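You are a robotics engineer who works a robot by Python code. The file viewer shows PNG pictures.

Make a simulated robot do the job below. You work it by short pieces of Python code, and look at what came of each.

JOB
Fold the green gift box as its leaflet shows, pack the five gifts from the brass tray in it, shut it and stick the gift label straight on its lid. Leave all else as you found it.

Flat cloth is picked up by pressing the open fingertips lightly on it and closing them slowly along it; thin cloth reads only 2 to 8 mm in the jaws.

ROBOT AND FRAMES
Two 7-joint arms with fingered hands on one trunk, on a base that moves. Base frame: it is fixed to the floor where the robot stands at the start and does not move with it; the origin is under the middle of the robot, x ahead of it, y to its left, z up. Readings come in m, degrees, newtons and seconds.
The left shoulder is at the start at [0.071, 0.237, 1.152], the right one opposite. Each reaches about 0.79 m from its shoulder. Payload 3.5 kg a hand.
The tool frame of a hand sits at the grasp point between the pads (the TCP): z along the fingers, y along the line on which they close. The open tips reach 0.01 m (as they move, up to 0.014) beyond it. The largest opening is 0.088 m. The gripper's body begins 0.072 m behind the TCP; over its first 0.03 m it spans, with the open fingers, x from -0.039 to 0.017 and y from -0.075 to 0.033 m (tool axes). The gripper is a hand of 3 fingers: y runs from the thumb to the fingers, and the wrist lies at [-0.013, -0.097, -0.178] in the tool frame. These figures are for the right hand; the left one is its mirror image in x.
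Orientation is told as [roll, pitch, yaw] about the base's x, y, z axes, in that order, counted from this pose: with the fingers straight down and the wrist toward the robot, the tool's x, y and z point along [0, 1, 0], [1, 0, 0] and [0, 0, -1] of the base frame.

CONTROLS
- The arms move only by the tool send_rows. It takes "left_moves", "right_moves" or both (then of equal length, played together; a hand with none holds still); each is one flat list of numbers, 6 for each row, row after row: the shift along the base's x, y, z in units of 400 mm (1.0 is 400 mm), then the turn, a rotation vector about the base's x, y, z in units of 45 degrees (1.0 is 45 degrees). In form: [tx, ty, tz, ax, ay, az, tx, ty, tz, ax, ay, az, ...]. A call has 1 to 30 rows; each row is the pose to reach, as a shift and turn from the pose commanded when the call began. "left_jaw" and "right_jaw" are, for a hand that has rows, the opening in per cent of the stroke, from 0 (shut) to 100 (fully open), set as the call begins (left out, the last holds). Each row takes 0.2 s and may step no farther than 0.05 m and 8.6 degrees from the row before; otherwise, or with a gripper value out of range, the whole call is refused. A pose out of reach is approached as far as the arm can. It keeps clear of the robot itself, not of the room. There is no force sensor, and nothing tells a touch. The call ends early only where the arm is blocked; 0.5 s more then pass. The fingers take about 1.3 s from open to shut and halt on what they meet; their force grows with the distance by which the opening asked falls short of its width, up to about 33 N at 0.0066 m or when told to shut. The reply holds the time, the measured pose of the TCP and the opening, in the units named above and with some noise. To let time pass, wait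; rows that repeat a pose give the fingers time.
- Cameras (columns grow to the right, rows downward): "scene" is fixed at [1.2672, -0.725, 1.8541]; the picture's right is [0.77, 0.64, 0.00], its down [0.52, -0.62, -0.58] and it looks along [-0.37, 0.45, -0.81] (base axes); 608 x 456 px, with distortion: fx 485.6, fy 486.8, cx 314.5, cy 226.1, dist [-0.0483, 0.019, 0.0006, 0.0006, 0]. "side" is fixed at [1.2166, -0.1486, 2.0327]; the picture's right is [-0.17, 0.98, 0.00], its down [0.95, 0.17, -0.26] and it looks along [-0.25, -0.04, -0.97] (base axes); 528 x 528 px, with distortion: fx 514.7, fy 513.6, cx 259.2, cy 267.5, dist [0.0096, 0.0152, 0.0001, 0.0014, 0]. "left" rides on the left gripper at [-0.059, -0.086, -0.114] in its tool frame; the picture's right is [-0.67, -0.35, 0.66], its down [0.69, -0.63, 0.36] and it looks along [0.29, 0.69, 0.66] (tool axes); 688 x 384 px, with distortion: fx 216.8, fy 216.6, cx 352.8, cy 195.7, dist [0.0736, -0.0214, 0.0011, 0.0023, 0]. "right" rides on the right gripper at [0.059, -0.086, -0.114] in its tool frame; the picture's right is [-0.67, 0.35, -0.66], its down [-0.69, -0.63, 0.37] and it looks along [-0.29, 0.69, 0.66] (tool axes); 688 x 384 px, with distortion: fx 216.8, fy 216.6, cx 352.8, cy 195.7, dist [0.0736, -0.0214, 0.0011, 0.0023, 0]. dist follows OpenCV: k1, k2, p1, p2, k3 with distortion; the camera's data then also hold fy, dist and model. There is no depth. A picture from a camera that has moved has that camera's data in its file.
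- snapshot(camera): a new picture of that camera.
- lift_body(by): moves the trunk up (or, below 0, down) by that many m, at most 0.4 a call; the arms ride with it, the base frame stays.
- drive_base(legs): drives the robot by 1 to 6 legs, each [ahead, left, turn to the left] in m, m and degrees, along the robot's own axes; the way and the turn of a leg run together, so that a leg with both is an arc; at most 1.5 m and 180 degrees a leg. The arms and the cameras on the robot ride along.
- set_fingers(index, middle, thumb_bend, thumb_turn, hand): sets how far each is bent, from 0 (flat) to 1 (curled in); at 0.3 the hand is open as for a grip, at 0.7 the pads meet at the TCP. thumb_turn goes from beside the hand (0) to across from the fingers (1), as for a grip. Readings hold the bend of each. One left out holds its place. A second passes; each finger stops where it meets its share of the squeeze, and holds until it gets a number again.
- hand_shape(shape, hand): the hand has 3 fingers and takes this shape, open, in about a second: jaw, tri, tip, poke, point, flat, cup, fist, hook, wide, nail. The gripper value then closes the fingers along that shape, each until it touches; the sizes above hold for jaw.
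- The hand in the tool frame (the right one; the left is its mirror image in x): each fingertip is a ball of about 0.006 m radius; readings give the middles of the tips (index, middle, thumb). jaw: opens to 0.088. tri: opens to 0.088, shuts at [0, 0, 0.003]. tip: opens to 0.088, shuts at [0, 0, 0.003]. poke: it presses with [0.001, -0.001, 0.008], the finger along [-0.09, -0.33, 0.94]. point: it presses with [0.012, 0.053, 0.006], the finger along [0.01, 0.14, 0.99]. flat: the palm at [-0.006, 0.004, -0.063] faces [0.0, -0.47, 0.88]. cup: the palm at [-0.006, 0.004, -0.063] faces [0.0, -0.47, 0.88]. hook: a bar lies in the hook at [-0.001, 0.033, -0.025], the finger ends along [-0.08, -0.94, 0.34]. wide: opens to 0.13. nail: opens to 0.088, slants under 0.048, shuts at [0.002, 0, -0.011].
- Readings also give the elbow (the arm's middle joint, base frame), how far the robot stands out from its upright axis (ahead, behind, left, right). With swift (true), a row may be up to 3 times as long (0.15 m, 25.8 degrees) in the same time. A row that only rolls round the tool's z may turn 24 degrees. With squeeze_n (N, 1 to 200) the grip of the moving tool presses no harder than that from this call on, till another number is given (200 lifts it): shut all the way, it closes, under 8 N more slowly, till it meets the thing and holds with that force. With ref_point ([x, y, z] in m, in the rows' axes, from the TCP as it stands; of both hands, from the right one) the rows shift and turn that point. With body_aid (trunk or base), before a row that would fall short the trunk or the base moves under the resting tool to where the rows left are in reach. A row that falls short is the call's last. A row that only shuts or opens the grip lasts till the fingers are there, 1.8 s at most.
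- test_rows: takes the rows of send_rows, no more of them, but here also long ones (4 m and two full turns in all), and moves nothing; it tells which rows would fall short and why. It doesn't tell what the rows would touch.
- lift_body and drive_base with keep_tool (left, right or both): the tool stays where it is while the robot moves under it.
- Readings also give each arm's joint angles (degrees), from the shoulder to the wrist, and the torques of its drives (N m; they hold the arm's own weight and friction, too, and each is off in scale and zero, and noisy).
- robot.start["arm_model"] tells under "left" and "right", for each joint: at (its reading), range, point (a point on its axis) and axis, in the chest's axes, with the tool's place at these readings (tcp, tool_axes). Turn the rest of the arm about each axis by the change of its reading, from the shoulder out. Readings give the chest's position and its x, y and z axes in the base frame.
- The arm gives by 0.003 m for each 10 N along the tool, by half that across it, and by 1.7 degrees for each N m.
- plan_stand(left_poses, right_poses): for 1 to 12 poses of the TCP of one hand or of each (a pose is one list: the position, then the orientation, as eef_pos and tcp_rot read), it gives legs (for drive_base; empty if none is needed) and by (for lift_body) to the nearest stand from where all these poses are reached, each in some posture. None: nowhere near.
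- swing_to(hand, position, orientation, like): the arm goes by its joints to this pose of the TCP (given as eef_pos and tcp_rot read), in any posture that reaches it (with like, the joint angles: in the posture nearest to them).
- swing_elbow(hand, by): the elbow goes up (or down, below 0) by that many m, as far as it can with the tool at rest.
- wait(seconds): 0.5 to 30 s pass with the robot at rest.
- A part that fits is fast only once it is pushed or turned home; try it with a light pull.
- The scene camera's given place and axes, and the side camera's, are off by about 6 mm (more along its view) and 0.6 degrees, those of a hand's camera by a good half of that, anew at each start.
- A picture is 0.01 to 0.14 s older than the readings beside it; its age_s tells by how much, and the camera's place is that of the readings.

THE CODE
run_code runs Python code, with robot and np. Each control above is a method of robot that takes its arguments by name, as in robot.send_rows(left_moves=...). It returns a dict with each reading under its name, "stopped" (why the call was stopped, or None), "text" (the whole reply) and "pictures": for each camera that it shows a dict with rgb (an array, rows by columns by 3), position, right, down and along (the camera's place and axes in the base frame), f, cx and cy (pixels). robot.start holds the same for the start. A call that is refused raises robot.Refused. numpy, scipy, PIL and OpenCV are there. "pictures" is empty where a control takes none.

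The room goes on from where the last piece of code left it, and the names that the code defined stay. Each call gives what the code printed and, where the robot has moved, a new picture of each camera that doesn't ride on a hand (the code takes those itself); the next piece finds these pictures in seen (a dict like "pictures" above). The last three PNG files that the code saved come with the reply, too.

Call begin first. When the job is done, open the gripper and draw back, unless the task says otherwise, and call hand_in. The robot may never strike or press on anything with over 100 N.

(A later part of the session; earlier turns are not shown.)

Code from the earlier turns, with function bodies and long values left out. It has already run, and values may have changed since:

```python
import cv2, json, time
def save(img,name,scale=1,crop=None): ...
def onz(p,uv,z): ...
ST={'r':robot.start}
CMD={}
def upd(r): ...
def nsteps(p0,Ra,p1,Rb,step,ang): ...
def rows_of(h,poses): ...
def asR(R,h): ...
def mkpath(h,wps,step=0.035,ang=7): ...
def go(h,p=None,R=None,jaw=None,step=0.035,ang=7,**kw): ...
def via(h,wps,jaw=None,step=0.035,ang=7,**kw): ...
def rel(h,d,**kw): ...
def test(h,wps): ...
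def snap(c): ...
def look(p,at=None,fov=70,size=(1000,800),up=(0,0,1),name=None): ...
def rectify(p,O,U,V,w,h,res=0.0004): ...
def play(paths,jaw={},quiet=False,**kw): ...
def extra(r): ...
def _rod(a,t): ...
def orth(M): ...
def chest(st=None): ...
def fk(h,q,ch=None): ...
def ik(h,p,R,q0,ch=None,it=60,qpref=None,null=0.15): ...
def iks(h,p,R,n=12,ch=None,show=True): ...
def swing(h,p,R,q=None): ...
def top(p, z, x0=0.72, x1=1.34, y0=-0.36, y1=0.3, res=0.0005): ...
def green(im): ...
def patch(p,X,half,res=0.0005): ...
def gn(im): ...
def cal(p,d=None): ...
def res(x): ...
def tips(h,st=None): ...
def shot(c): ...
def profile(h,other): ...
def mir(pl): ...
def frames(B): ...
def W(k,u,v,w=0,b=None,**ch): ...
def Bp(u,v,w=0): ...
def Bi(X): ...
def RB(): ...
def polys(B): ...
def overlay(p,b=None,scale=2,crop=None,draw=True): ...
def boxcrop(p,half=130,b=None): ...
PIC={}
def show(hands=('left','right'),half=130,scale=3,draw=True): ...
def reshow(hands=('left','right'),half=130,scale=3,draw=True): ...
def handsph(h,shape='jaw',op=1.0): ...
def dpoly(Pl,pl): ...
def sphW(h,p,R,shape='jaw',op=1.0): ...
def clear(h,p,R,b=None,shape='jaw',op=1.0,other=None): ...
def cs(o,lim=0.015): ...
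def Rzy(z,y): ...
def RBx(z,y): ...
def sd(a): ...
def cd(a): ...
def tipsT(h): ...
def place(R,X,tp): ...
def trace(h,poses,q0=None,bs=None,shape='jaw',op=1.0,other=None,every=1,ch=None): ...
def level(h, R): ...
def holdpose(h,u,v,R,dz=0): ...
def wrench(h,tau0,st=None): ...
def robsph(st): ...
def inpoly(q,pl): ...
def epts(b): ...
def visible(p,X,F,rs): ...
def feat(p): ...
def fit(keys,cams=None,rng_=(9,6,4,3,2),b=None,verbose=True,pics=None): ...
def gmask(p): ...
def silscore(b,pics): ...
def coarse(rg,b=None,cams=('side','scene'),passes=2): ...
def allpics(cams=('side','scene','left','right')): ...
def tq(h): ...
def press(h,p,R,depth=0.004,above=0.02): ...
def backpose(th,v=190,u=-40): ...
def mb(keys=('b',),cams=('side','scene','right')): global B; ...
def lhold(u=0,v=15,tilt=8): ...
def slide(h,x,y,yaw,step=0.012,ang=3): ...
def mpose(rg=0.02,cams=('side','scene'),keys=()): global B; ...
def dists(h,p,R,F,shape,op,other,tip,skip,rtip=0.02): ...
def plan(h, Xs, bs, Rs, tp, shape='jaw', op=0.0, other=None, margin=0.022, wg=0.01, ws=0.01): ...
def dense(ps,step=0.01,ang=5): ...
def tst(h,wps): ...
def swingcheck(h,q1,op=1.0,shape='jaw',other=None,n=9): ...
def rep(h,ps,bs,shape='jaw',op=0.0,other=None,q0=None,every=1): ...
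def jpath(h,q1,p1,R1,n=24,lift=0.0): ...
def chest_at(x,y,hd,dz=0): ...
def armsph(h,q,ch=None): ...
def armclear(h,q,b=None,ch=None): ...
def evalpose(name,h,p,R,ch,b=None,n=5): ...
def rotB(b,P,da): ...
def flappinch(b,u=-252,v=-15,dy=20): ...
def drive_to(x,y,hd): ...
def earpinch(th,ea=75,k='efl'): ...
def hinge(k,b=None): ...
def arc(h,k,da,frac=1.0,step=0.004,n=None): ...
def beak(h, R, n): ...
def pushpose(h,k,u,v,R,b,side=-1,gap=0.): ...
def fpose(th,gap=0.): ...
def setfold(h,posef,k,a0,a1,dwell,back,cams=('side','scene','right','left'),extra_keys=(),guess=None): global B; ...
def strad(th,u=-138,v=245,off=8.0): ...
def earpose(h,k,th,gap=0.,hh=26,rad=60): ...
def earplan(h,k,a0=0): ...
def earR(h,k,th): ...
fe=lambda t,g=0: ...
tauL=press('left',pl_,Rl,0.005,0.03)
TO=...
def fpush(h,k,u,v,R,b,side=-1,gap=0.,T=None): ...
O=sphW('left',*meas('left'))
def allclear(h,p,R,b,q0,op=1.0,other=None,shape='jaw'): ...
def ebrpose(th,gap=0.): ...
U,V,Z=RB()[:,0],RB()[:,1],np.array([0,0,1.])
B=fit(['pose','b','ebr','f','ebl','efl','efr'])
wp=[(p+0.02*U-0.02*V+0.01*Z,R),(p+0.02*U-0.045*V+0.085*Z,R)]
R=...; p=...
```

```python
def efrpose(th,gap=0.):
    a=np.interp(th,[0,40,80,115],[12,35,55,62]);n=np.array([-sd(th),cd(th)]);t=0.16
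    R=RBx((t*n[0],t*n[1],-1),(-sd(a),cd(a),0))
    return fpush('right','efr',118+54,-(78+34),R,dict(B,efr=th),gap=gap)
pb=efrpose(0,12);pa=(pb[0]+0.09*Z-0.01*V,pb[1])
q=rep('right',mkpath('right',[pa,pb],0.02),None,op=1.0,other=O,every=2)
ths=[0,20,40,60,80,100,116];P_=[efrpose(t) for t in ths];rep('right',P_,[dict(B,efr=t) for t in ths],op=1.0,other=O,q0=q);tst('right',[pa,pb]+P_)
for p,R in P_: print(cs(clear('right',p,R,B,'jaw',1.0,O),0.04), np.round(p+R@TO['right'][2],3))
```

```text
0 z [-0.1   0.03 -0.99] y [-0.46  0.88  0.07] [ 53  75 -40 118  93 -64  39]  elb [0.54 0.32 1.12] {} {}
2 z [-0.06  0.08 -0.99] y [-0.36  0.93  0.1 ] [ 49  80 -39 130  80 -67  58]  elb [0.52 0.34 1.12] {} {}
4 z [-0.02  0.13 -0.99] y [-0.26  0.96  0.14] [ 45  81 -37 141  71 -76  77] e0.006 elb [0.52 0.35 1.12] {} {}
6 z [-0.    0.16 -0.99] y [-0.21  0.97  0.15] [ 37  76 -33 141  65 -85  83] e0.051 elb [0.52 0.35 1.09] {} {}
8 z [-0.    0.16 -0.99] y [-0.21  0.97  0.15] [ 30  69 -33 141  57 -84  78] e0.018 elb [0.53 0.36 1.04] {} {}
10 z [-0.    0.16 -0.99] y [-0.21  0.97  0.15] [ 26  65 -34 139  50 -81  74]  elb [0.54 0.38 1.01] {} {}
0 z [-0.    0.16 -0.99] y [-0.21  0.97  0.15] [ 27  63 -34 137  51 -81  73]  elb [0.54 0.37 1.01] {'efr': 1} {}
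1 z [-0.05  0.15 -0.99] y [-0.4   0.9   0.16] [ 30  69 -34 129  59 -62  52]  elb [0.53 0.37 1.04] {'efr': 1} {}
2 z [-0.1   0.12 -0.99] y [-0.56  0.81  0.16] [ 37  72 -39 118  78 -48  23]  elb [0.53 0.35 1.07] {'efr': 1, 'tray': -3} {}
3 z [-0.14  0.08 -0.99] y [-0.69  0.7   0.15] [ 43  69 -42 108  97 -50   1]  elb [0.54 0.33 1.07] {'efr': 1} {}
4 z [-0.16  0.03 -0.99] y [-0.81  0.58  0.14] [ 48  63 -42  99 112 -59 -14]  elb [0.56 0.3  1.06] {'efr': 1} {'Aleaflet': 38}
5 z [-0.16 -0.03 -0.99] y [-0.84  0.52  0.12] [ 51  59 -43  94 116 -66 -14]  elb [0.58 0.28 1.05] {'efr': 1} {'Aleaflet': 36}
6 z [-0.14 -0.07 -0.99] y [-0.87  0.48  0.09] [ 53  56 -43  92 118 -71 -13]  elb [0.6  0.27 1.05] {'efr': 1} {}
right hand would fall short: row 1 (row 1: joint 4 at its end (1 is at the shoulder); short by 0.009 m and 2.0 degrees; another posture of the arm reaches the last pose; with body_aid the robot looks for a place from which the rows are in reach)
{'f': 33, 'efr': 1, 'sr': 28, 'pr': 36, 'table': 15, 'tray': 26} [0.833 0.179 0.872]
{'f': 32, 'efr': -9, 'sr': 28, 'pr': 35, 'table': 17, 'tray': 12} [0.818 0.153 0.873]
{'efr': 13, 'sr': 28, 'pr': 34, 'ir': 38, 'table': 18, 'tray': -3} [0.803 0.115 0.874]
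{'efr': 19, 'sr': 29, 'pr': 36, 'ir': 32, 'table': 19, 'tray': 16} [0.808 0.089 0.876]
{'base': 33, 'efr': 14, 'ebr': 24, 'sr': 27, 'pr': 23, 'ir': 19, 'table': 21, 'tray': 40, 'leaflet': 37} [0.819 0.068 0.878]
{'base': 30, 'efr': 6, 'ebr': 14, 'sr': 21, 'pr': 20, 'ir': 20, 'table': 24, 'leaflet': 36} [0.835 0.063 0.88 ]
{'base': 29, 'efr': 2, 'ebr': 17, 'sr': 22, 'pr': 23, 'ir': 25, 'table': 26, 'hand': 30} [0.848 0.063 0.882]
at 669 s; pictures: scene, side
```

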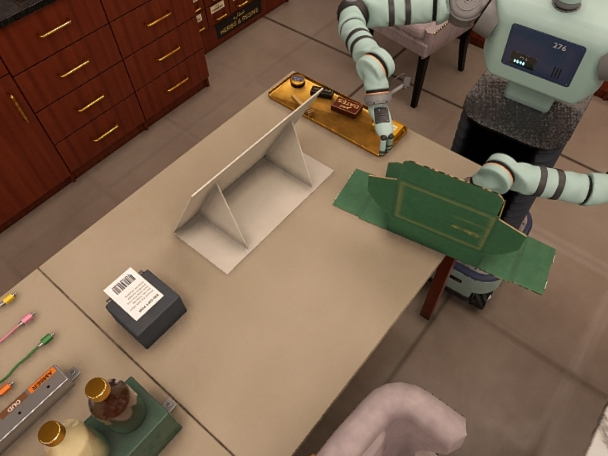

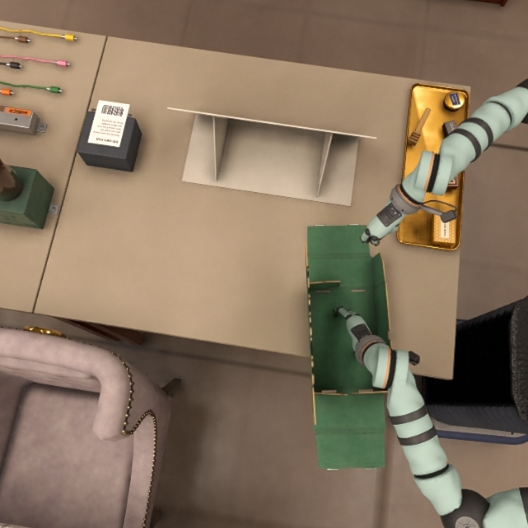

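```python
_hs0=handsph
def handsph(h,shape='jaw',op=1.0):
    if shape=='two':
        a=_hs0(h,'jaw',1.0).copy();a[:16]=_hs0(h,'jaw',0.0)[:16];return a
    return _hs0(h,shape,op)
def efrpose(th,gap=0.):
    a=np.interp(th,[0,40,80,115],[38,45,55,62]);n=np.array([-sd(th),cd(th)]);t=0.14
    R=RBx((t*n[0],t*n[1],-1),(-sd(a),cd(a),0))
    return fpush('right','efr',118+54,-(78+34),R,dict(B,efr=th),gap=gap)
pb=efrpose(0,12);pa=(pb[0]+0.07*Z-0.005*V,pb[1])
q=rep('right',mkpath('right',[pa,pb],0.02),None,shape='two',other=O,every=2)
ths=[0,20,40,60,80,100,116];P_=[efrpose(t) for t in ths];rep('right',P_,[dict(B,efr=t) for t in ths],shape='two',other=O,q0=q);tst('right',[pa,pb]+P_)
for p,R in [pb]+P_: print(cs(clear('right',p,R,B,'two',1.0,O),0.04))
r=upd(robot.set_fingers(index=0.3,middle=0.3,thumb_bend=0.7,hand='right'));print(tipsT('right'))
```

```text
0 z [-0.09  0.03 -1.  ] y [-0.53  0.84  0.07] [ 52  75 -39 116  96 -64  31]  elb [0.53 0.32 1.11] {} {}
2 z [-0.04  0.08 -1.  ] y [-0.58  0.81  0.09] [ 45  81 -36 126  90 -59  32]  elb [0.52 0.35 1.12] {} {}
4 z [-0.    0.14 -0.99] y [-0.62  0.78  0.11] [ 37  87 -33 135  82 -54  33]  elb [0.5  0.38 1.14] {} {}
6 z [-0.    0.14 -0.99] y [-0.62  0.78  0.11] [ 33  82 -34 133  75 -53  32]  elb [0.51 0.38 1.11] {} {}
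8 z [-0.    0.14 -0.99] y [-0.62  0.78  0.11] [ 30  78 -37 130  69 -51  30]  elb [0.51 0.38 1.08] {} {}
0 z [-0.    0.14 -0.99] y [-0.62  0.78  0.11] [ 32  76 -37 128  71 -52  29]  elb [0.51 0.37 1.08] {'efr': 0} {}
1 z [-0.05  0.13 -0.99] y [-0.66  0.74  0.13] [ 36  76 -40 122  80 -48  16]  elb [0.52 0.36 1.08] {'efr': 1} {}
2 z [-0.09  0.11 -0.99] y [-0.7   0.7   0.14] [ 40  73 -42 115  91 -48   6]  elb [0.53 0.34 1.08] {'efr': 1} {}
3 z [-0.12  0.07 -0.99] y [-0.76  0.64  0.14] [ 45  68 -43 105 104 -53  -7]  elb [0.55 0.32 1.07] {'efr': 1} {}
4 z [-0.14  0.02 -0.99] y [-0.81  0.58  0.13] [ 49  63 -43  99 111 -60 -12]  elb [0.57 0.3  1.06] {'efr': 1} {'Aleaflet': 39}
5 z [-0.14 -0.02 -0.99] y [-0.85  0.52  0.1 ] [ 52  59 -43  95 115 -66 -13]  elb [0.58 0.28 1.05] {'efr': 1} {'Aleaflet': 39}
6 z [-0.12 -0.06 -0.99] y [-0.88  0.48  0.08] [ 54  56 -43  93 116 -71 -13]  elb [0.6  0.27 1.05] {'efr': 1} {}
every row is in reach
{'efr': 12, 'sr': 33, 'table': 21, 'tray': 16}
{'f': 37, 'efr': 0, 'sr': 28, 'pr': 36, 'table': 22, 'tray': 18}
{'f': 34, 'efr': -8, 'sr': 27, 'pr': 35, 'table': 23, 'tray': 19}
{'f': 33, 'efr': 4, 'sr': 28, 'pr': 29, 'ir': 31, 'table': 25, 'tray': 30}
{'efr': 5, 'sr': 22, 'pr': 22, 'ir': 23, 'table': 25}
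{'base': 33, 'efr': 13, 'ebr': 24, 'sr': 23, 'pr': 26, 'ir': 30, 'table': 26, 'leaflet': 39}
{'base': 30, 'efr': 19, 'ebr': 14, 'sr': 24, 'pr': 36, 'table': 28, 'leaflet': 39}
{'base': 29, 'f': 38, 'efr': 20, 'ebr': 17, 'sr': 25, 'table': 29, 'hand': 30}
[[ 0.0043  0.0252  0.0079]
 [-0.0094  0.0315  0.007 ]
 [-0.0017 -0.0067  0.003 ]]
at 672 s; pictures: scene, side
```

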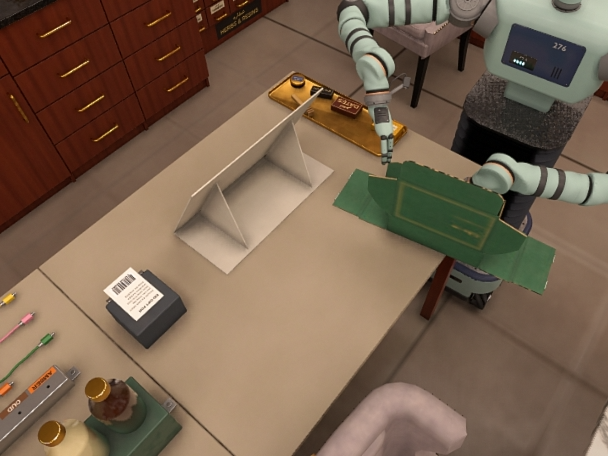

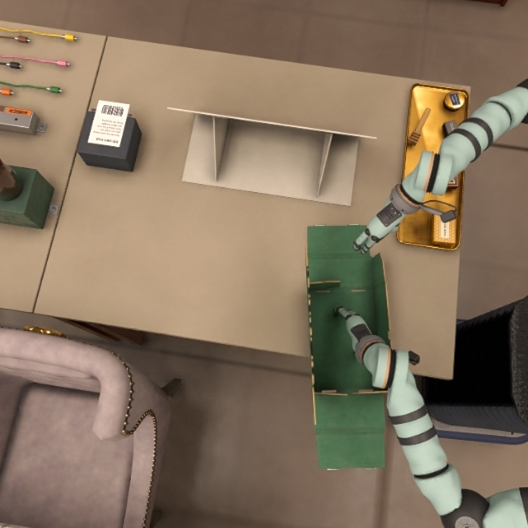

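```python
r=upd(robot.set_fingers(index=0.3,middle=0.3,thumb_bend=0.7,hand='right'));print(tipsT('right'))
via('right',[pa],step=0.02);print(tipsT('right'));via('right',[pb],step=0.015)
show(('right',),half=150)
```

```text
[[ 0.0051  0.0492  0.0016]
 [-0.0092  0.0502  0.0032]
 [-0.0017 -0.0067  0.003 ]]
right [0.8272 0.1415 0.9563] [-5.2, -6.0, -40.0] w 0.0408 err [-1.1  0.6  5.1] 0.5 q [ 39  88 -34 136  82 -53  33]
[[ 0.0051  0.0492  0.0016]
 [-0.0092  0.0502  0.0032]
 [-0.0017 -0.0067  0.003 ]]
right [0.8279 0.1362 0.8853] [-5.0, -6.0, -39.8] w 0.0408 err [-1.4  0.2  4.1] 0.6 q [ 32  80 -38 131  69 -50  31]
at 679 s; pictures: scene, side, fix.png, right.png
```

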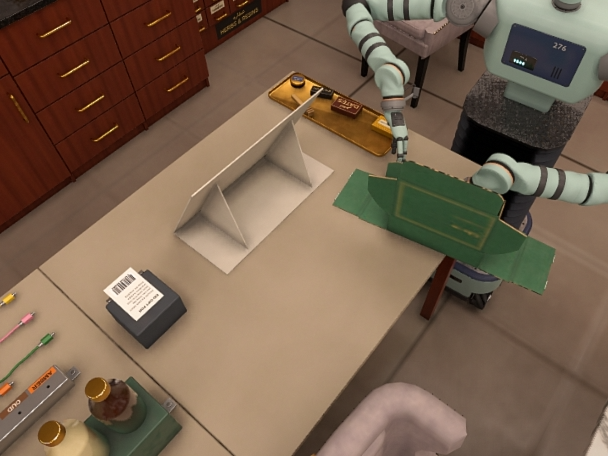

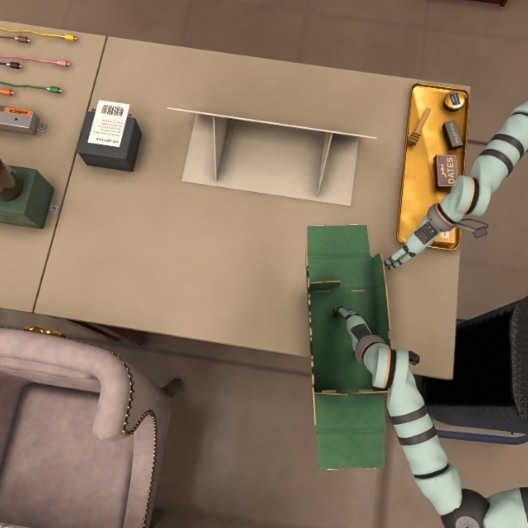

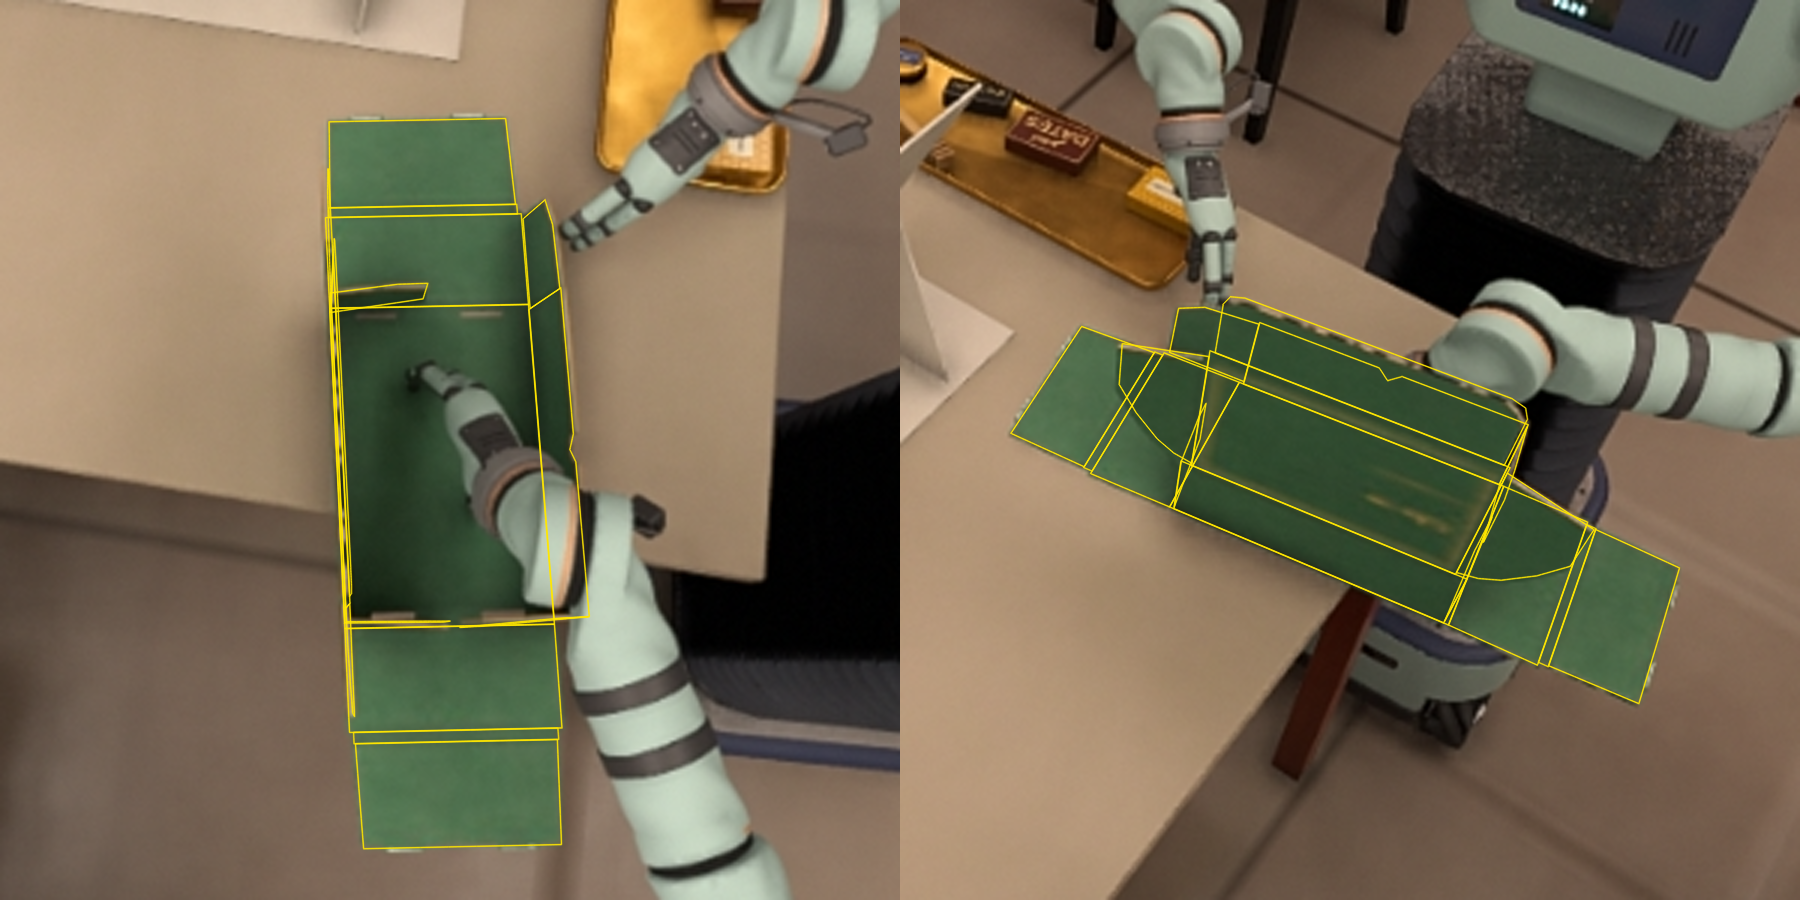

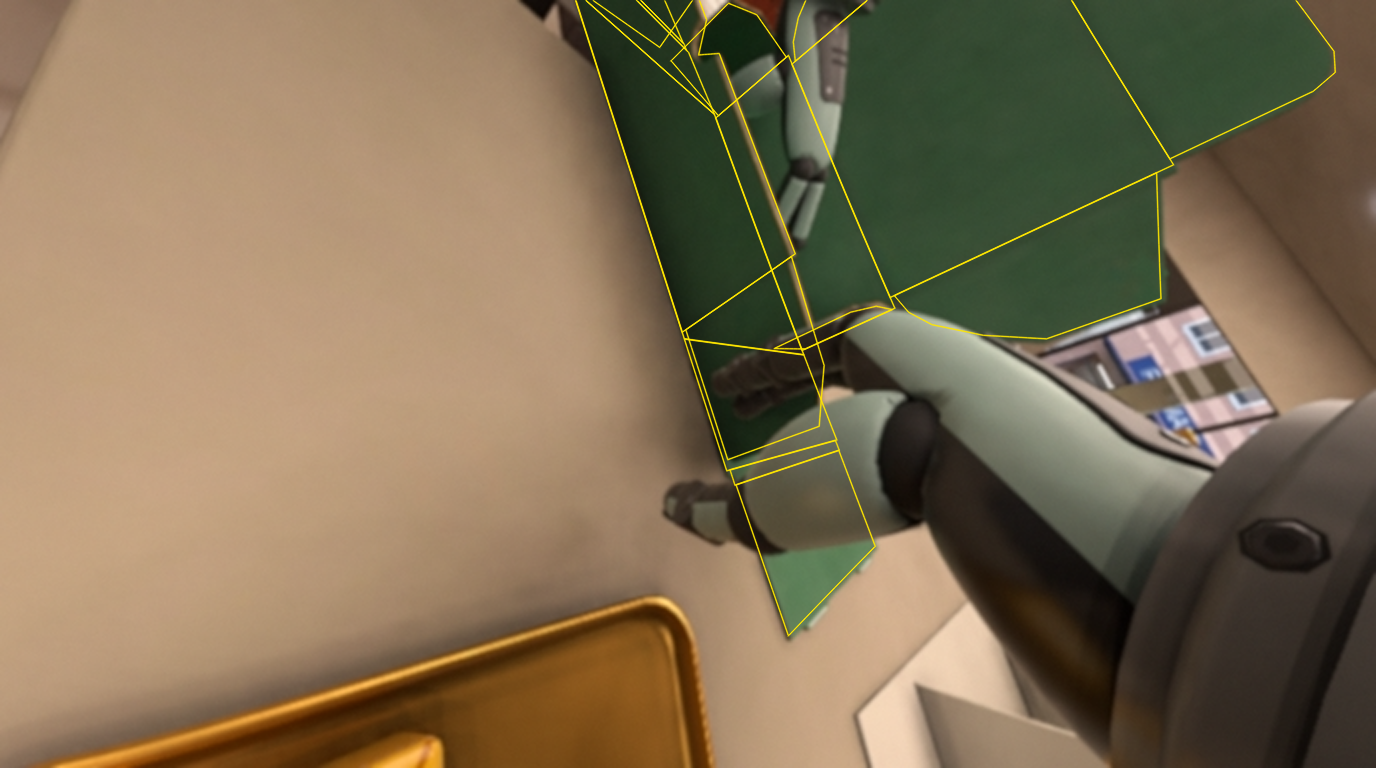

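```python
r=play({'right':dense([CMD['right']]+[efrpose(t) for t in range(0,51,5)],0.006)[1:]},quiet=True)
allpics();B=coarse({'efr':10,'f':8},b=dict(B,efr=50),cams=('side','scene','right'));B=fit(['pose','efr','f'])
if abs(B['efr']-50)<12:
    setfold('right',efrpose,'efr',55,116,10,70)
    B=coarse({'f':8,'b':6},cams=('side','scene','right','left'));B=fit(['pose','efr','f','b','ebr','efl','ebl'])
reshow(('right','left'),half=150)
```

```text
coarse {'efr': 65.0, 'f': 96.381}
fit x 1.0497(±0.2), y 0.0292(±0.1), yaw -168.8(±0.1), efr 48.9(±0.9), f 93.1(±0.4)
fit x 1.0501(±0.2), y 0.0294(±0.1), yaw -168.8(±0.1), efr 108.6(±0.9)
coarse {'efr': 124.0}
fit x 1.0499(±0.2), y 0.0292(±0.1), yaw -168.7(±0.1), efr 95.3(±0.9)
coarse {'f': 82.661, 'b': 84.469}
fit x 1.0497(±0.2), y 0.0291(±0.2), yaw -168.7(±0.1), efr 92.6(±0.7), f 84.2(±0.3), b 84.8(±0.1), ebr 88.3(±1.0), efl 86.0(±0.7), ebl 88.9(±0.8)
at 706 s; pictures: scene, side, fix.png, right.png, left.png
```

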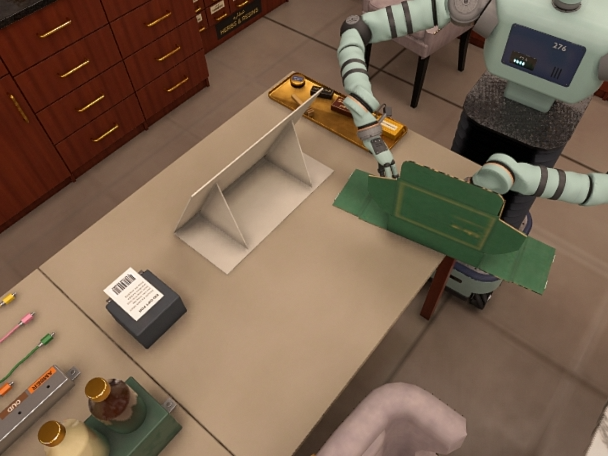

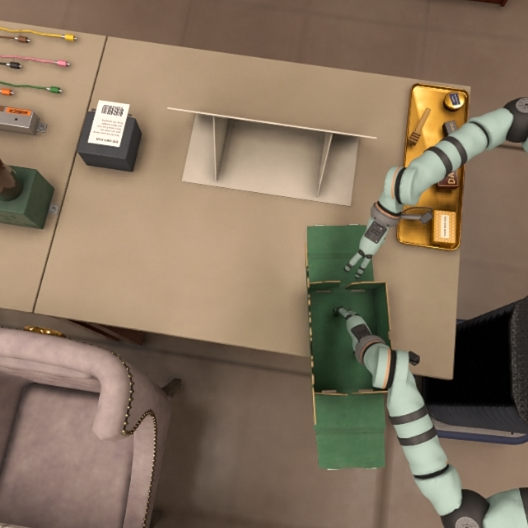

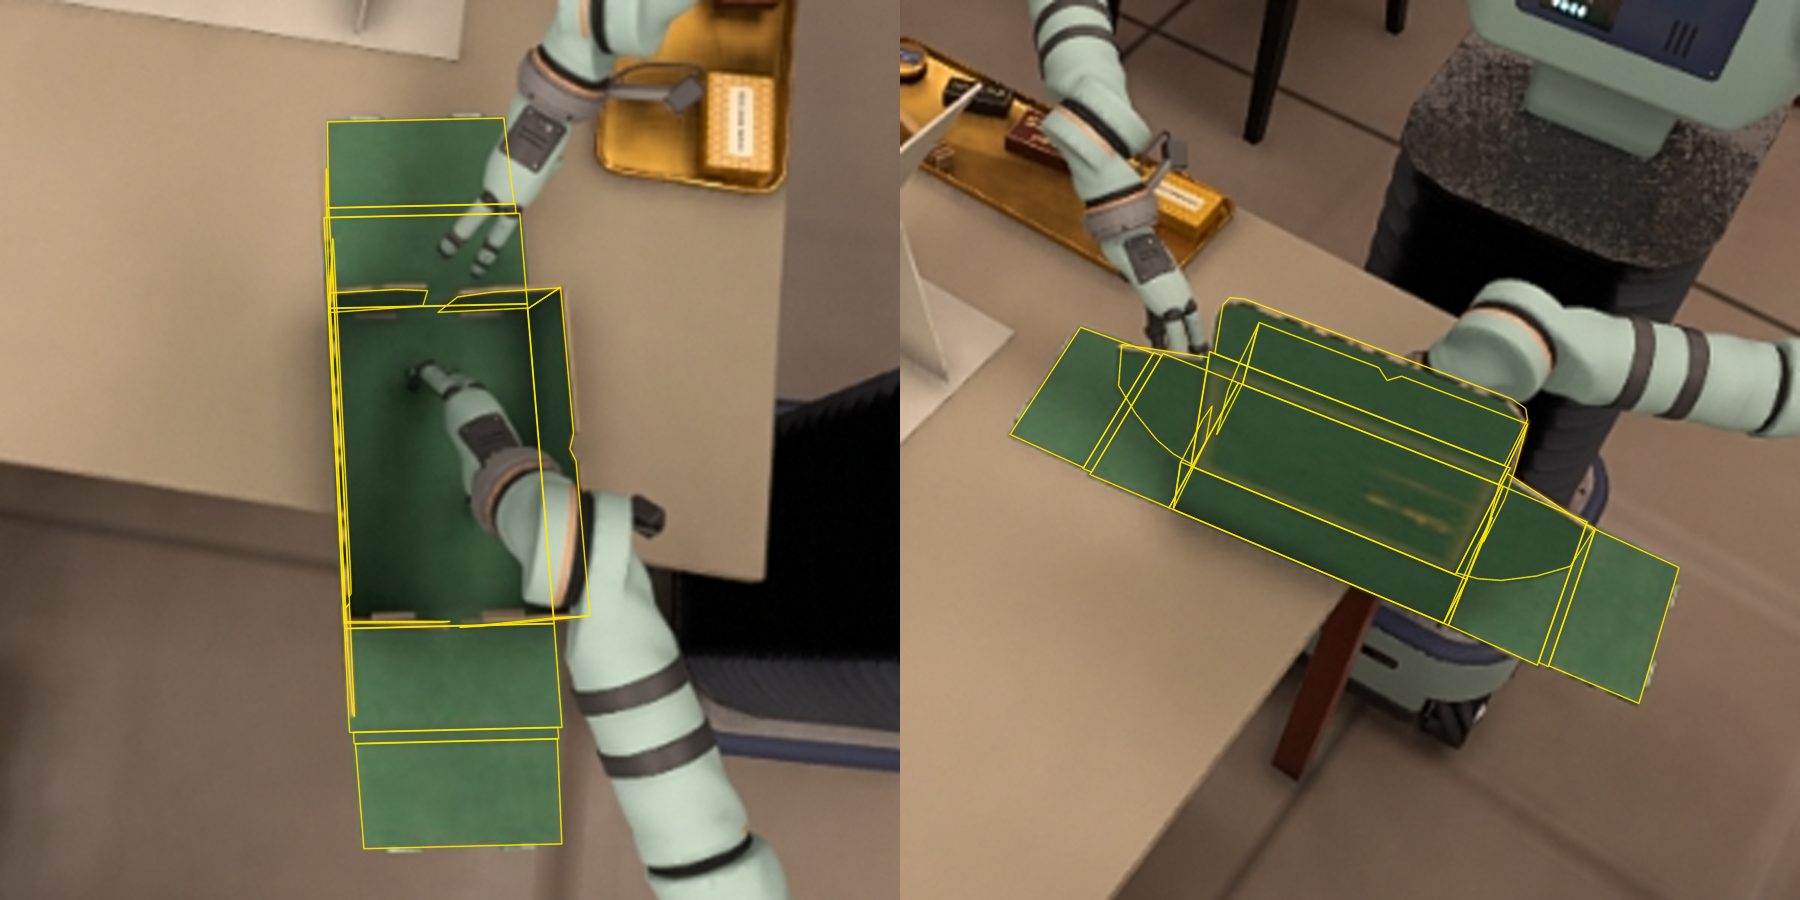

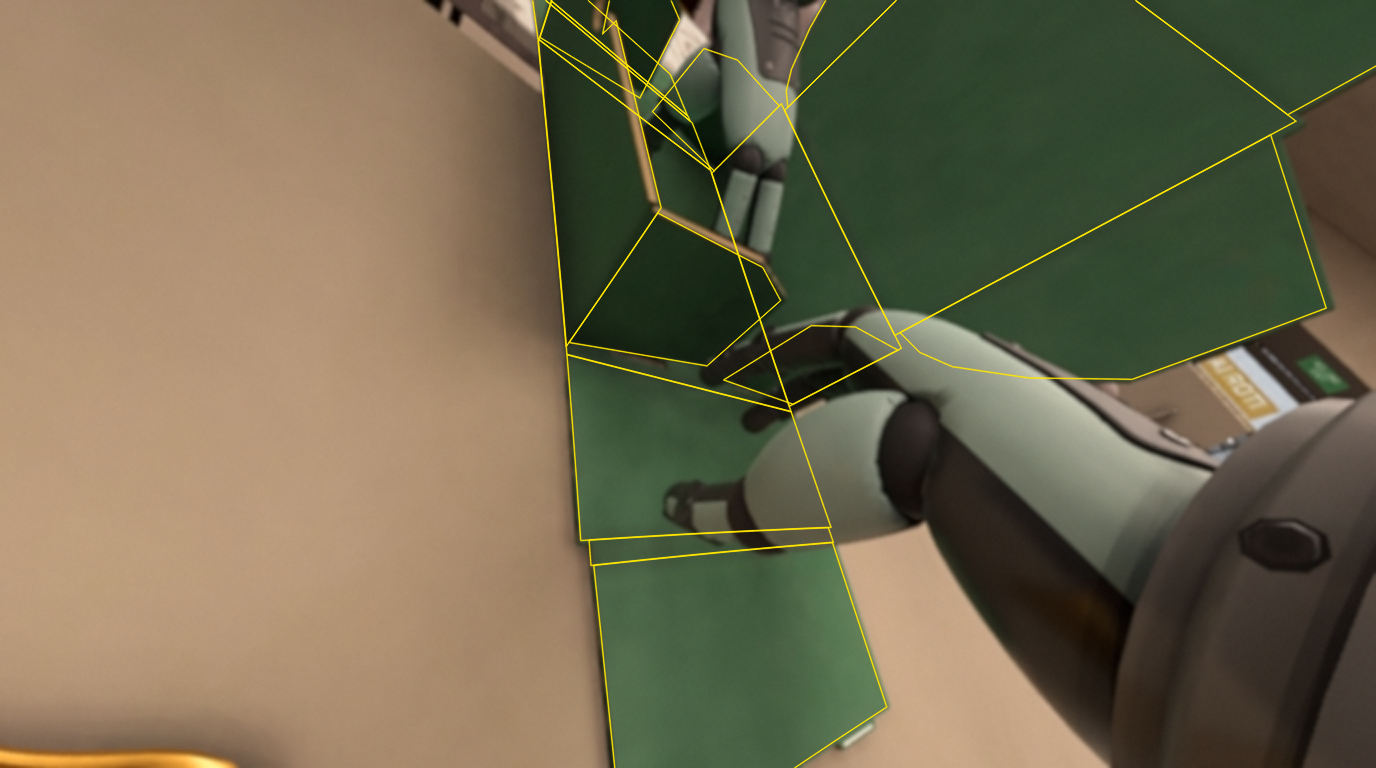

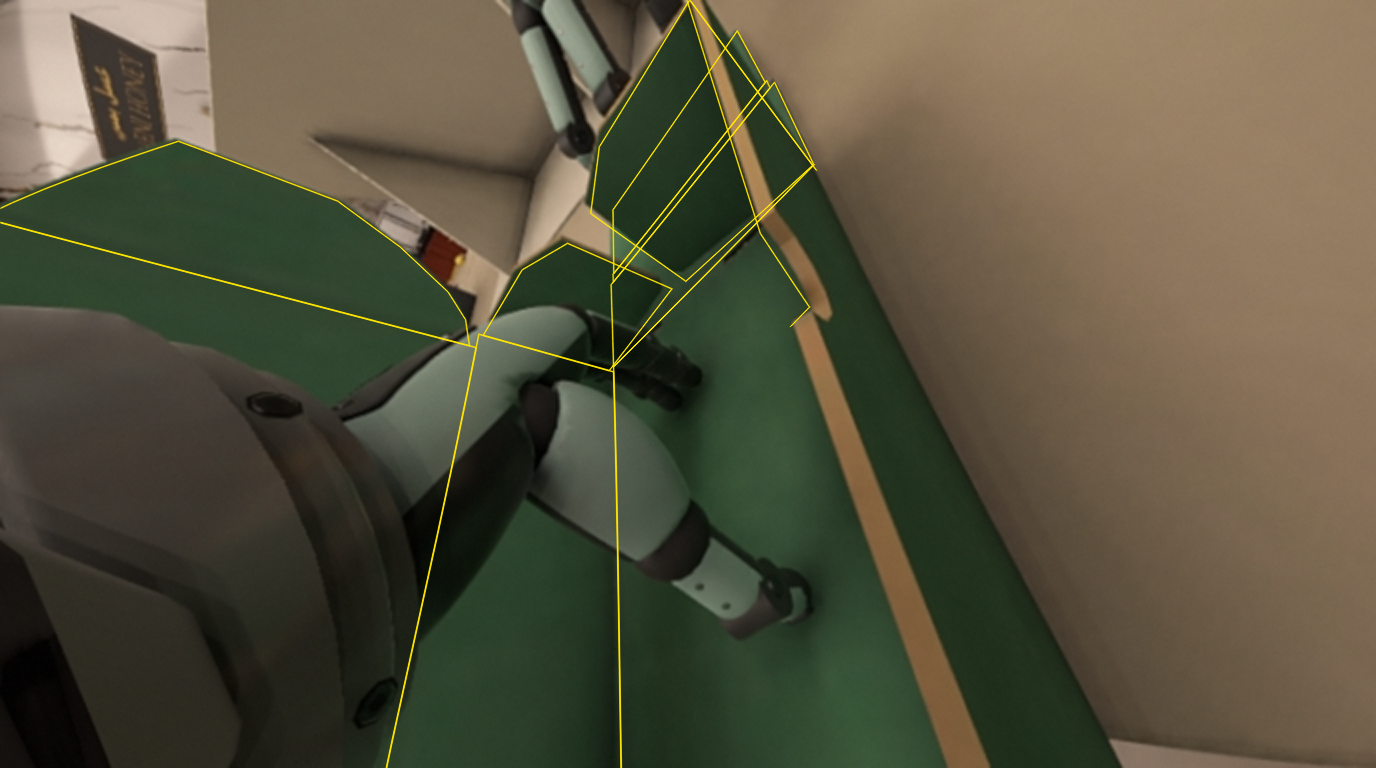

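```python
print(tipsT('right'))
p=PIC['side'];im=rectify(p,Bp(150,-110,68),-U,V,0.30,0.22,0.00025)
im2=im.copy()
for u in (118,-118): cv2.line(im2,(int((150-u)*4),0),(int((150-u)*4),880),(255,255,0),1)
save(np.vstack([im2]),'a.png')
print(fit(['efr','ebr'],b=dict(B,efr=85,ebr=84),rng_=(3,2,2)))
```

```text
[[ 0.0117  0.0476  0.002 ]
 [-0.0161  0.0483  0.0041]
 [-0.0017 -0.0067  0.003 ]]
fit efr 88.8(±0.8), ebr 88.2(±1.0)
{'x': np.float64(1.0497326993561236), 'y': np.float64(0.02911276800899288), 'z': 0.8525, 'yaw': np.float64(-168.68887624624512), 'rx': 0.0, 'ry': 0.0, 'f': np.float64(84.17141965360004), 'b': np.float64(84.76615476912832), 'lid': 0, 't': 0, 'efr': np.float64(88.84769449965141), 'ebr': np.float64(88.1521657289457), 'sr': 0.0, 'pr': 0.0, 'ir': 0.0, 'dr': 0.0, 'efl': np.float64(85.98451226368061), 'ebl': np.float64(88.94252595248011), 'sl': np.float64(-2.4397748740759697), 'pl': 0.0, 'il': 0.0, 'dl': 0}
at 706 s; pictures: a.png
```

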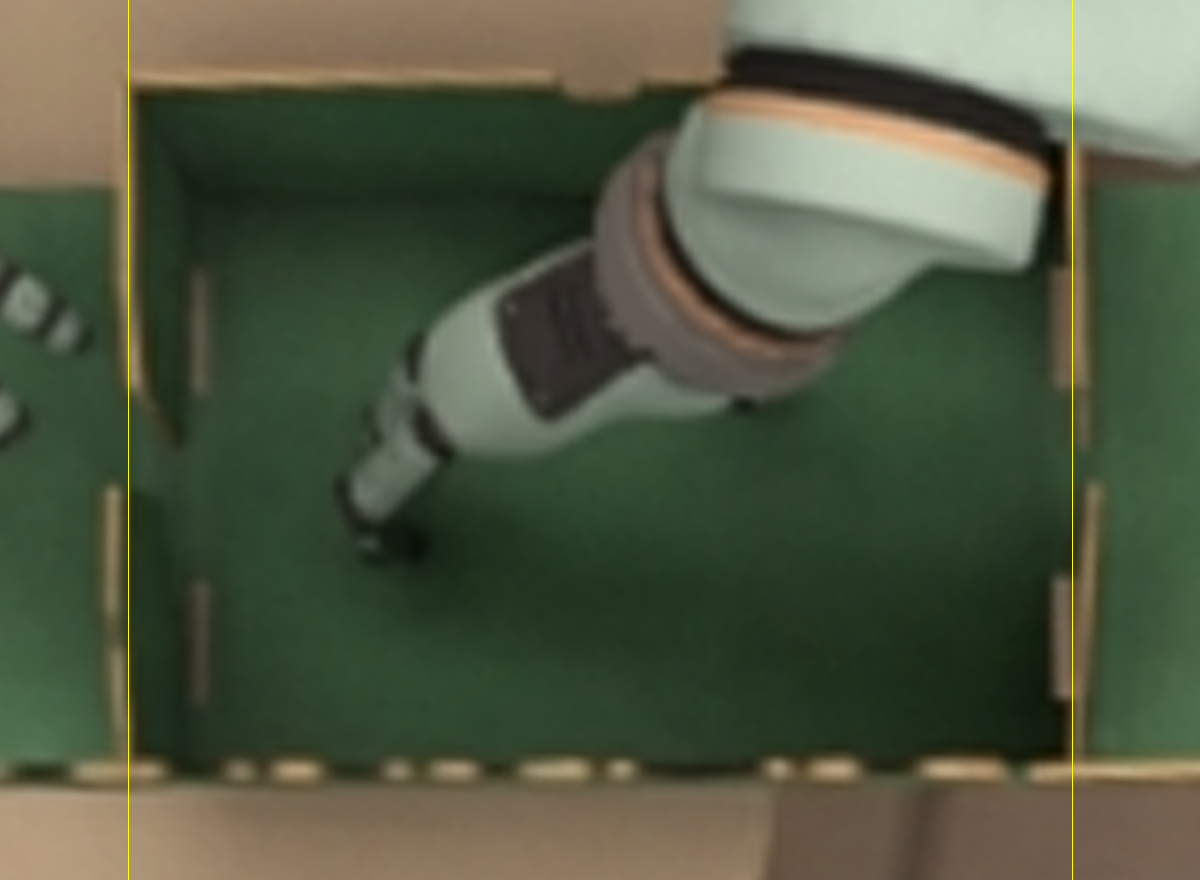

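```python
B.update(efr=90,ebr=86,efl=87.5,ebl=87)
p,R=CMD['right'];wp=[(p+0.02*U+0.01*Z,R),(p+0.03*U-0.02*V+0.09*Z,R)]
rep('right',mkpath('right',wp,0.02),None,shape='two',other=O,every=3)
via('right',wp,step=0.02);go('right',jaw=0);print(tipsT('right'))
for a in (5,20,35):
  for pit in (25,32):
    for roll in (0,0.35):
        z=np.array([-cd(a)*cd(pit),sd(a)*cd(pit),-sd(pit)]);R=RBx(z,(sd(a),cd(a),-roll))
        p=Bp(298,-45,20)
        o=iks('right',p,R,6,show=False)
        print(a,pit,roll,cs(clear('right',p,R,B,'jaw',0),0.04),[(np.round(x[0]).astype(int).tolist(),round(x[1]),x[3],cs(armclear('right',x[0]),0.05)) for x in o[:2]])
```

```text
0 z [-0.13  0.05 -0.99] y [-0.78  0.61  0.13] [ 46  65 -42 100 110 -57 -13]  elb [0.56 0.31 1.06] {} {'Aleaflet': 35}
3 z [-0.13  0.05 -0.99] y [-0.78  0.61  0.13] [ 45  68 -35 102 114 -63 -10]  elb [0.55 0.32 1.07] {} {'Aleaflet': 34}
6 z [-0.13  0.05 -0.99] y [-0.78  0.61  0.13] [ 46  72 -30 106 119 -69  -5]  elb [0.54 0.32 1.09] {} {}
right [0.8217 0.0606 0.974 ] [2.4, -7.2, -26.1] w 0.0406 err [-1.   0.4  4.8] 0.6 q [ 52  77 -38 106 122 -63  -8]
right [0.8219 0.0606 0.9739] [2.5, -7.2, -26.3] w 0.0352 err [-0.8  0.4  4.7] 0.5 q [ 52  77 -38 106 122 -63  -8]
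[[ 0.0047  0.0398  0.0048]
 [-0.009   0.0414  0.0026]
 [-0.0001 -0.0016  0.0028]]
5 25 0 {'ir': 18, 'table': 7, 'tray': 1, 'leaflet': -14} [([52, 76, -77, 77, 4, 44, 120], 52, 1, {'Atable': 38, 'Atray': 1, 'Aleaflet': 40}), ([23, 37, 10, 76, 120, -79, 25], 44, 0, {'Atable': 30, 'Atray': -10, 'Aleaflet': 40})]
5 25 0.35 {'ir': 18, 'table': 6, 'tray': 24, 'leaflet': -15} [([22, 48, -1, 82, 116, -69, 46], 48, 0, {'Atray': 20, 'Aleaflet': 40}), ([71, 80, -101, 83, 12, 35, 136], 36, 3, {'Atray': 27, 'Aleaflet': 40})]
5 32 0 {'ir': 19, 'table': 7, 'tray': 19, 'leaflet': -14} [([22, 43, 4, 80, 117, -72, 25], 47, 0, {'Atable': 47, 'Atray': 7, 'Aleaflet': 41}), ([29, 67, -32, 81, -54, 44, 158], 14, 5, {'Atray': 20, 'Aleaflet': 41})]
5 32 0.35 {'ir': 19, 'table': 6, 'tray': 35, 'leaflet': -14} [([22, 53, -8, 86, 112, -63, 47], 52, 0, {'Atray': 40, 'Aleaflet': 42}), ([78, 81, -108, 87, 14, 28, 136], 36, 1, {'Atray': 43, 'Aleaflet': 42})]
20 25 0 {'ir': 18, 'table': 7, 'tray': -8, 'leaflet': -12} [([13, 44, 1, 90, 108, -49, 31], 54, 0, {'Atable': 37, 'Atray': -3}), ([43, 81, -68, 92, 35, 22, 104], 52, 5, {'Atable': 38, 'Atray': -2})]
20 25 0.35 {'ir': 18, 'table': 6, 'tray': 12, 'leaflet': -12} [([16, 60, -14, 95, 101, -38, 60], 49, 0, {'Atray': 25}), ([61, 84, -89, 97, 47, 13, 118], 47, 4, {'Atray': 25})]
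20 32 0 {'ir': 18, 'table': 7, 'tray': 9, 'leaflet': -12} [([14, 53, -7, 94, 103, -41, 36], 50, 0, {'Atray': 18}), ([15, 33, 13, 94, 93, -66, 40], 50, 2, {'Atable': 29, 'Atray': -10})]
20 32 0.35 {'ir': 18, 'table': 6, 'tray': 26, 'leaflet': -12} [([21, 69, -24, 98, 93, -32, 68], 46, 0, {'Atray': 42}), ([35, 80, -50, 99, -86, 15, -124], 45, 4, {'Atray': 42})]
35 25 0 {'ir': 17, 'table': 7, 'tray': -8, 'leaflet': -4} [([10, 60, -17, 102, 61, -15, 79], 42, 1, {'Atable': 38, 'Atray': -2}), ([35, 81, -60, 103, 114, 19, 30], 41, 0, {'Atable': 38, 'Atray': -2})]
35 25 0.35 {'ir': 18, 'table': 6, 'tray': 9, 'leaflet': -4} [([10, 53, -8, 105, 64, -40, 97], 39, 1, {'Atray': 25}), ([66, 86, -97, 107, 134, 23, 35], 30, 0, {'Atray': 25})]
35 32 0 {'ir': 17, 'table': 7, 'tray': 8, 'leaflet': -6} [([13, 19, 20, 105, 70, -68, 54], 39, 3, {'Atable': 19, 'Atray': -21}), ([55, 85, -83, 106, 127, 23, 19], 37, 0, {'Atray': 18})]
35 32 0.35 {'ir': 18, 'table': 6, 'tray': 22, 'leaflet': -5} [([12, 53, -7, 107, 61, -49, 101], 37, 0, {'Atray': 34}), ([84, 84, -116, 109, -23, -26, -142], 30, 5, {'Atray': 42})]
at 710 s; pictures: scene, side
```

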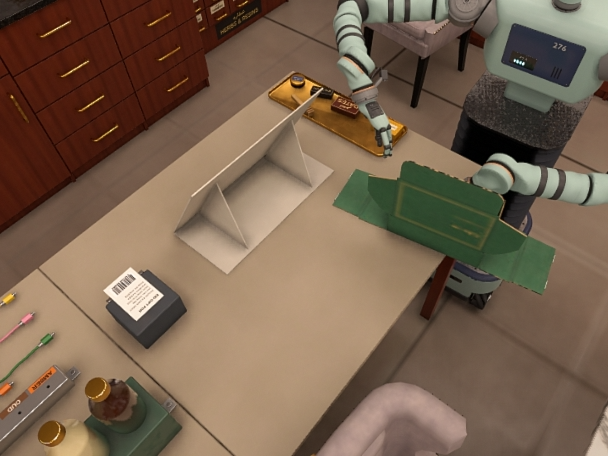

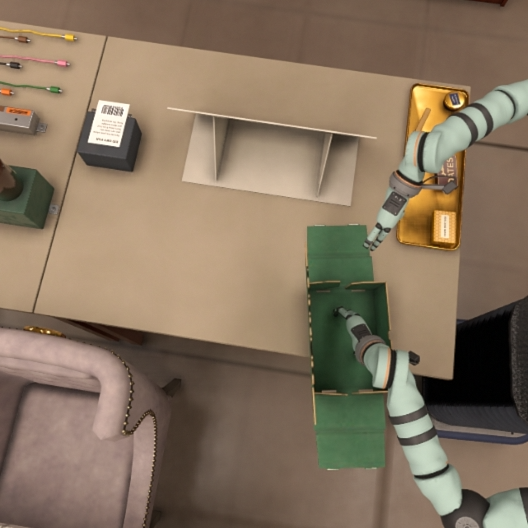

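```python
upd(robot.wait(seconds=1));print(tipsT('right'))
allpics(('side','scene'))
s,c=PIC['side'],PIC['scene']
save(s['rgb'],'a.png',5,(150,90,400,230));save(c['rgb'],'b.png',5,(160,75,350,285))
for uv in [(183,181),(351,205),(319,196),(215,180)]: print(uv,np.round(onz(s,uv,0.852),3))
```

```text
[[ 0.0047  0.04    0.0029]
 [-0.0087  0.0031  0.0038]
 [ 0.0007 -0.003   0.0035]]
(183, 181) [ 0.729 -0.415  0.852]
(351, 205) [0.719 0.004 0.852]
(319, 196) [ 0.71  -0.077  0.852]
(215, 180) [ 0.712 -0.338  0.852]
at 714 s; pictures: scene, side, a.png, b.png
```

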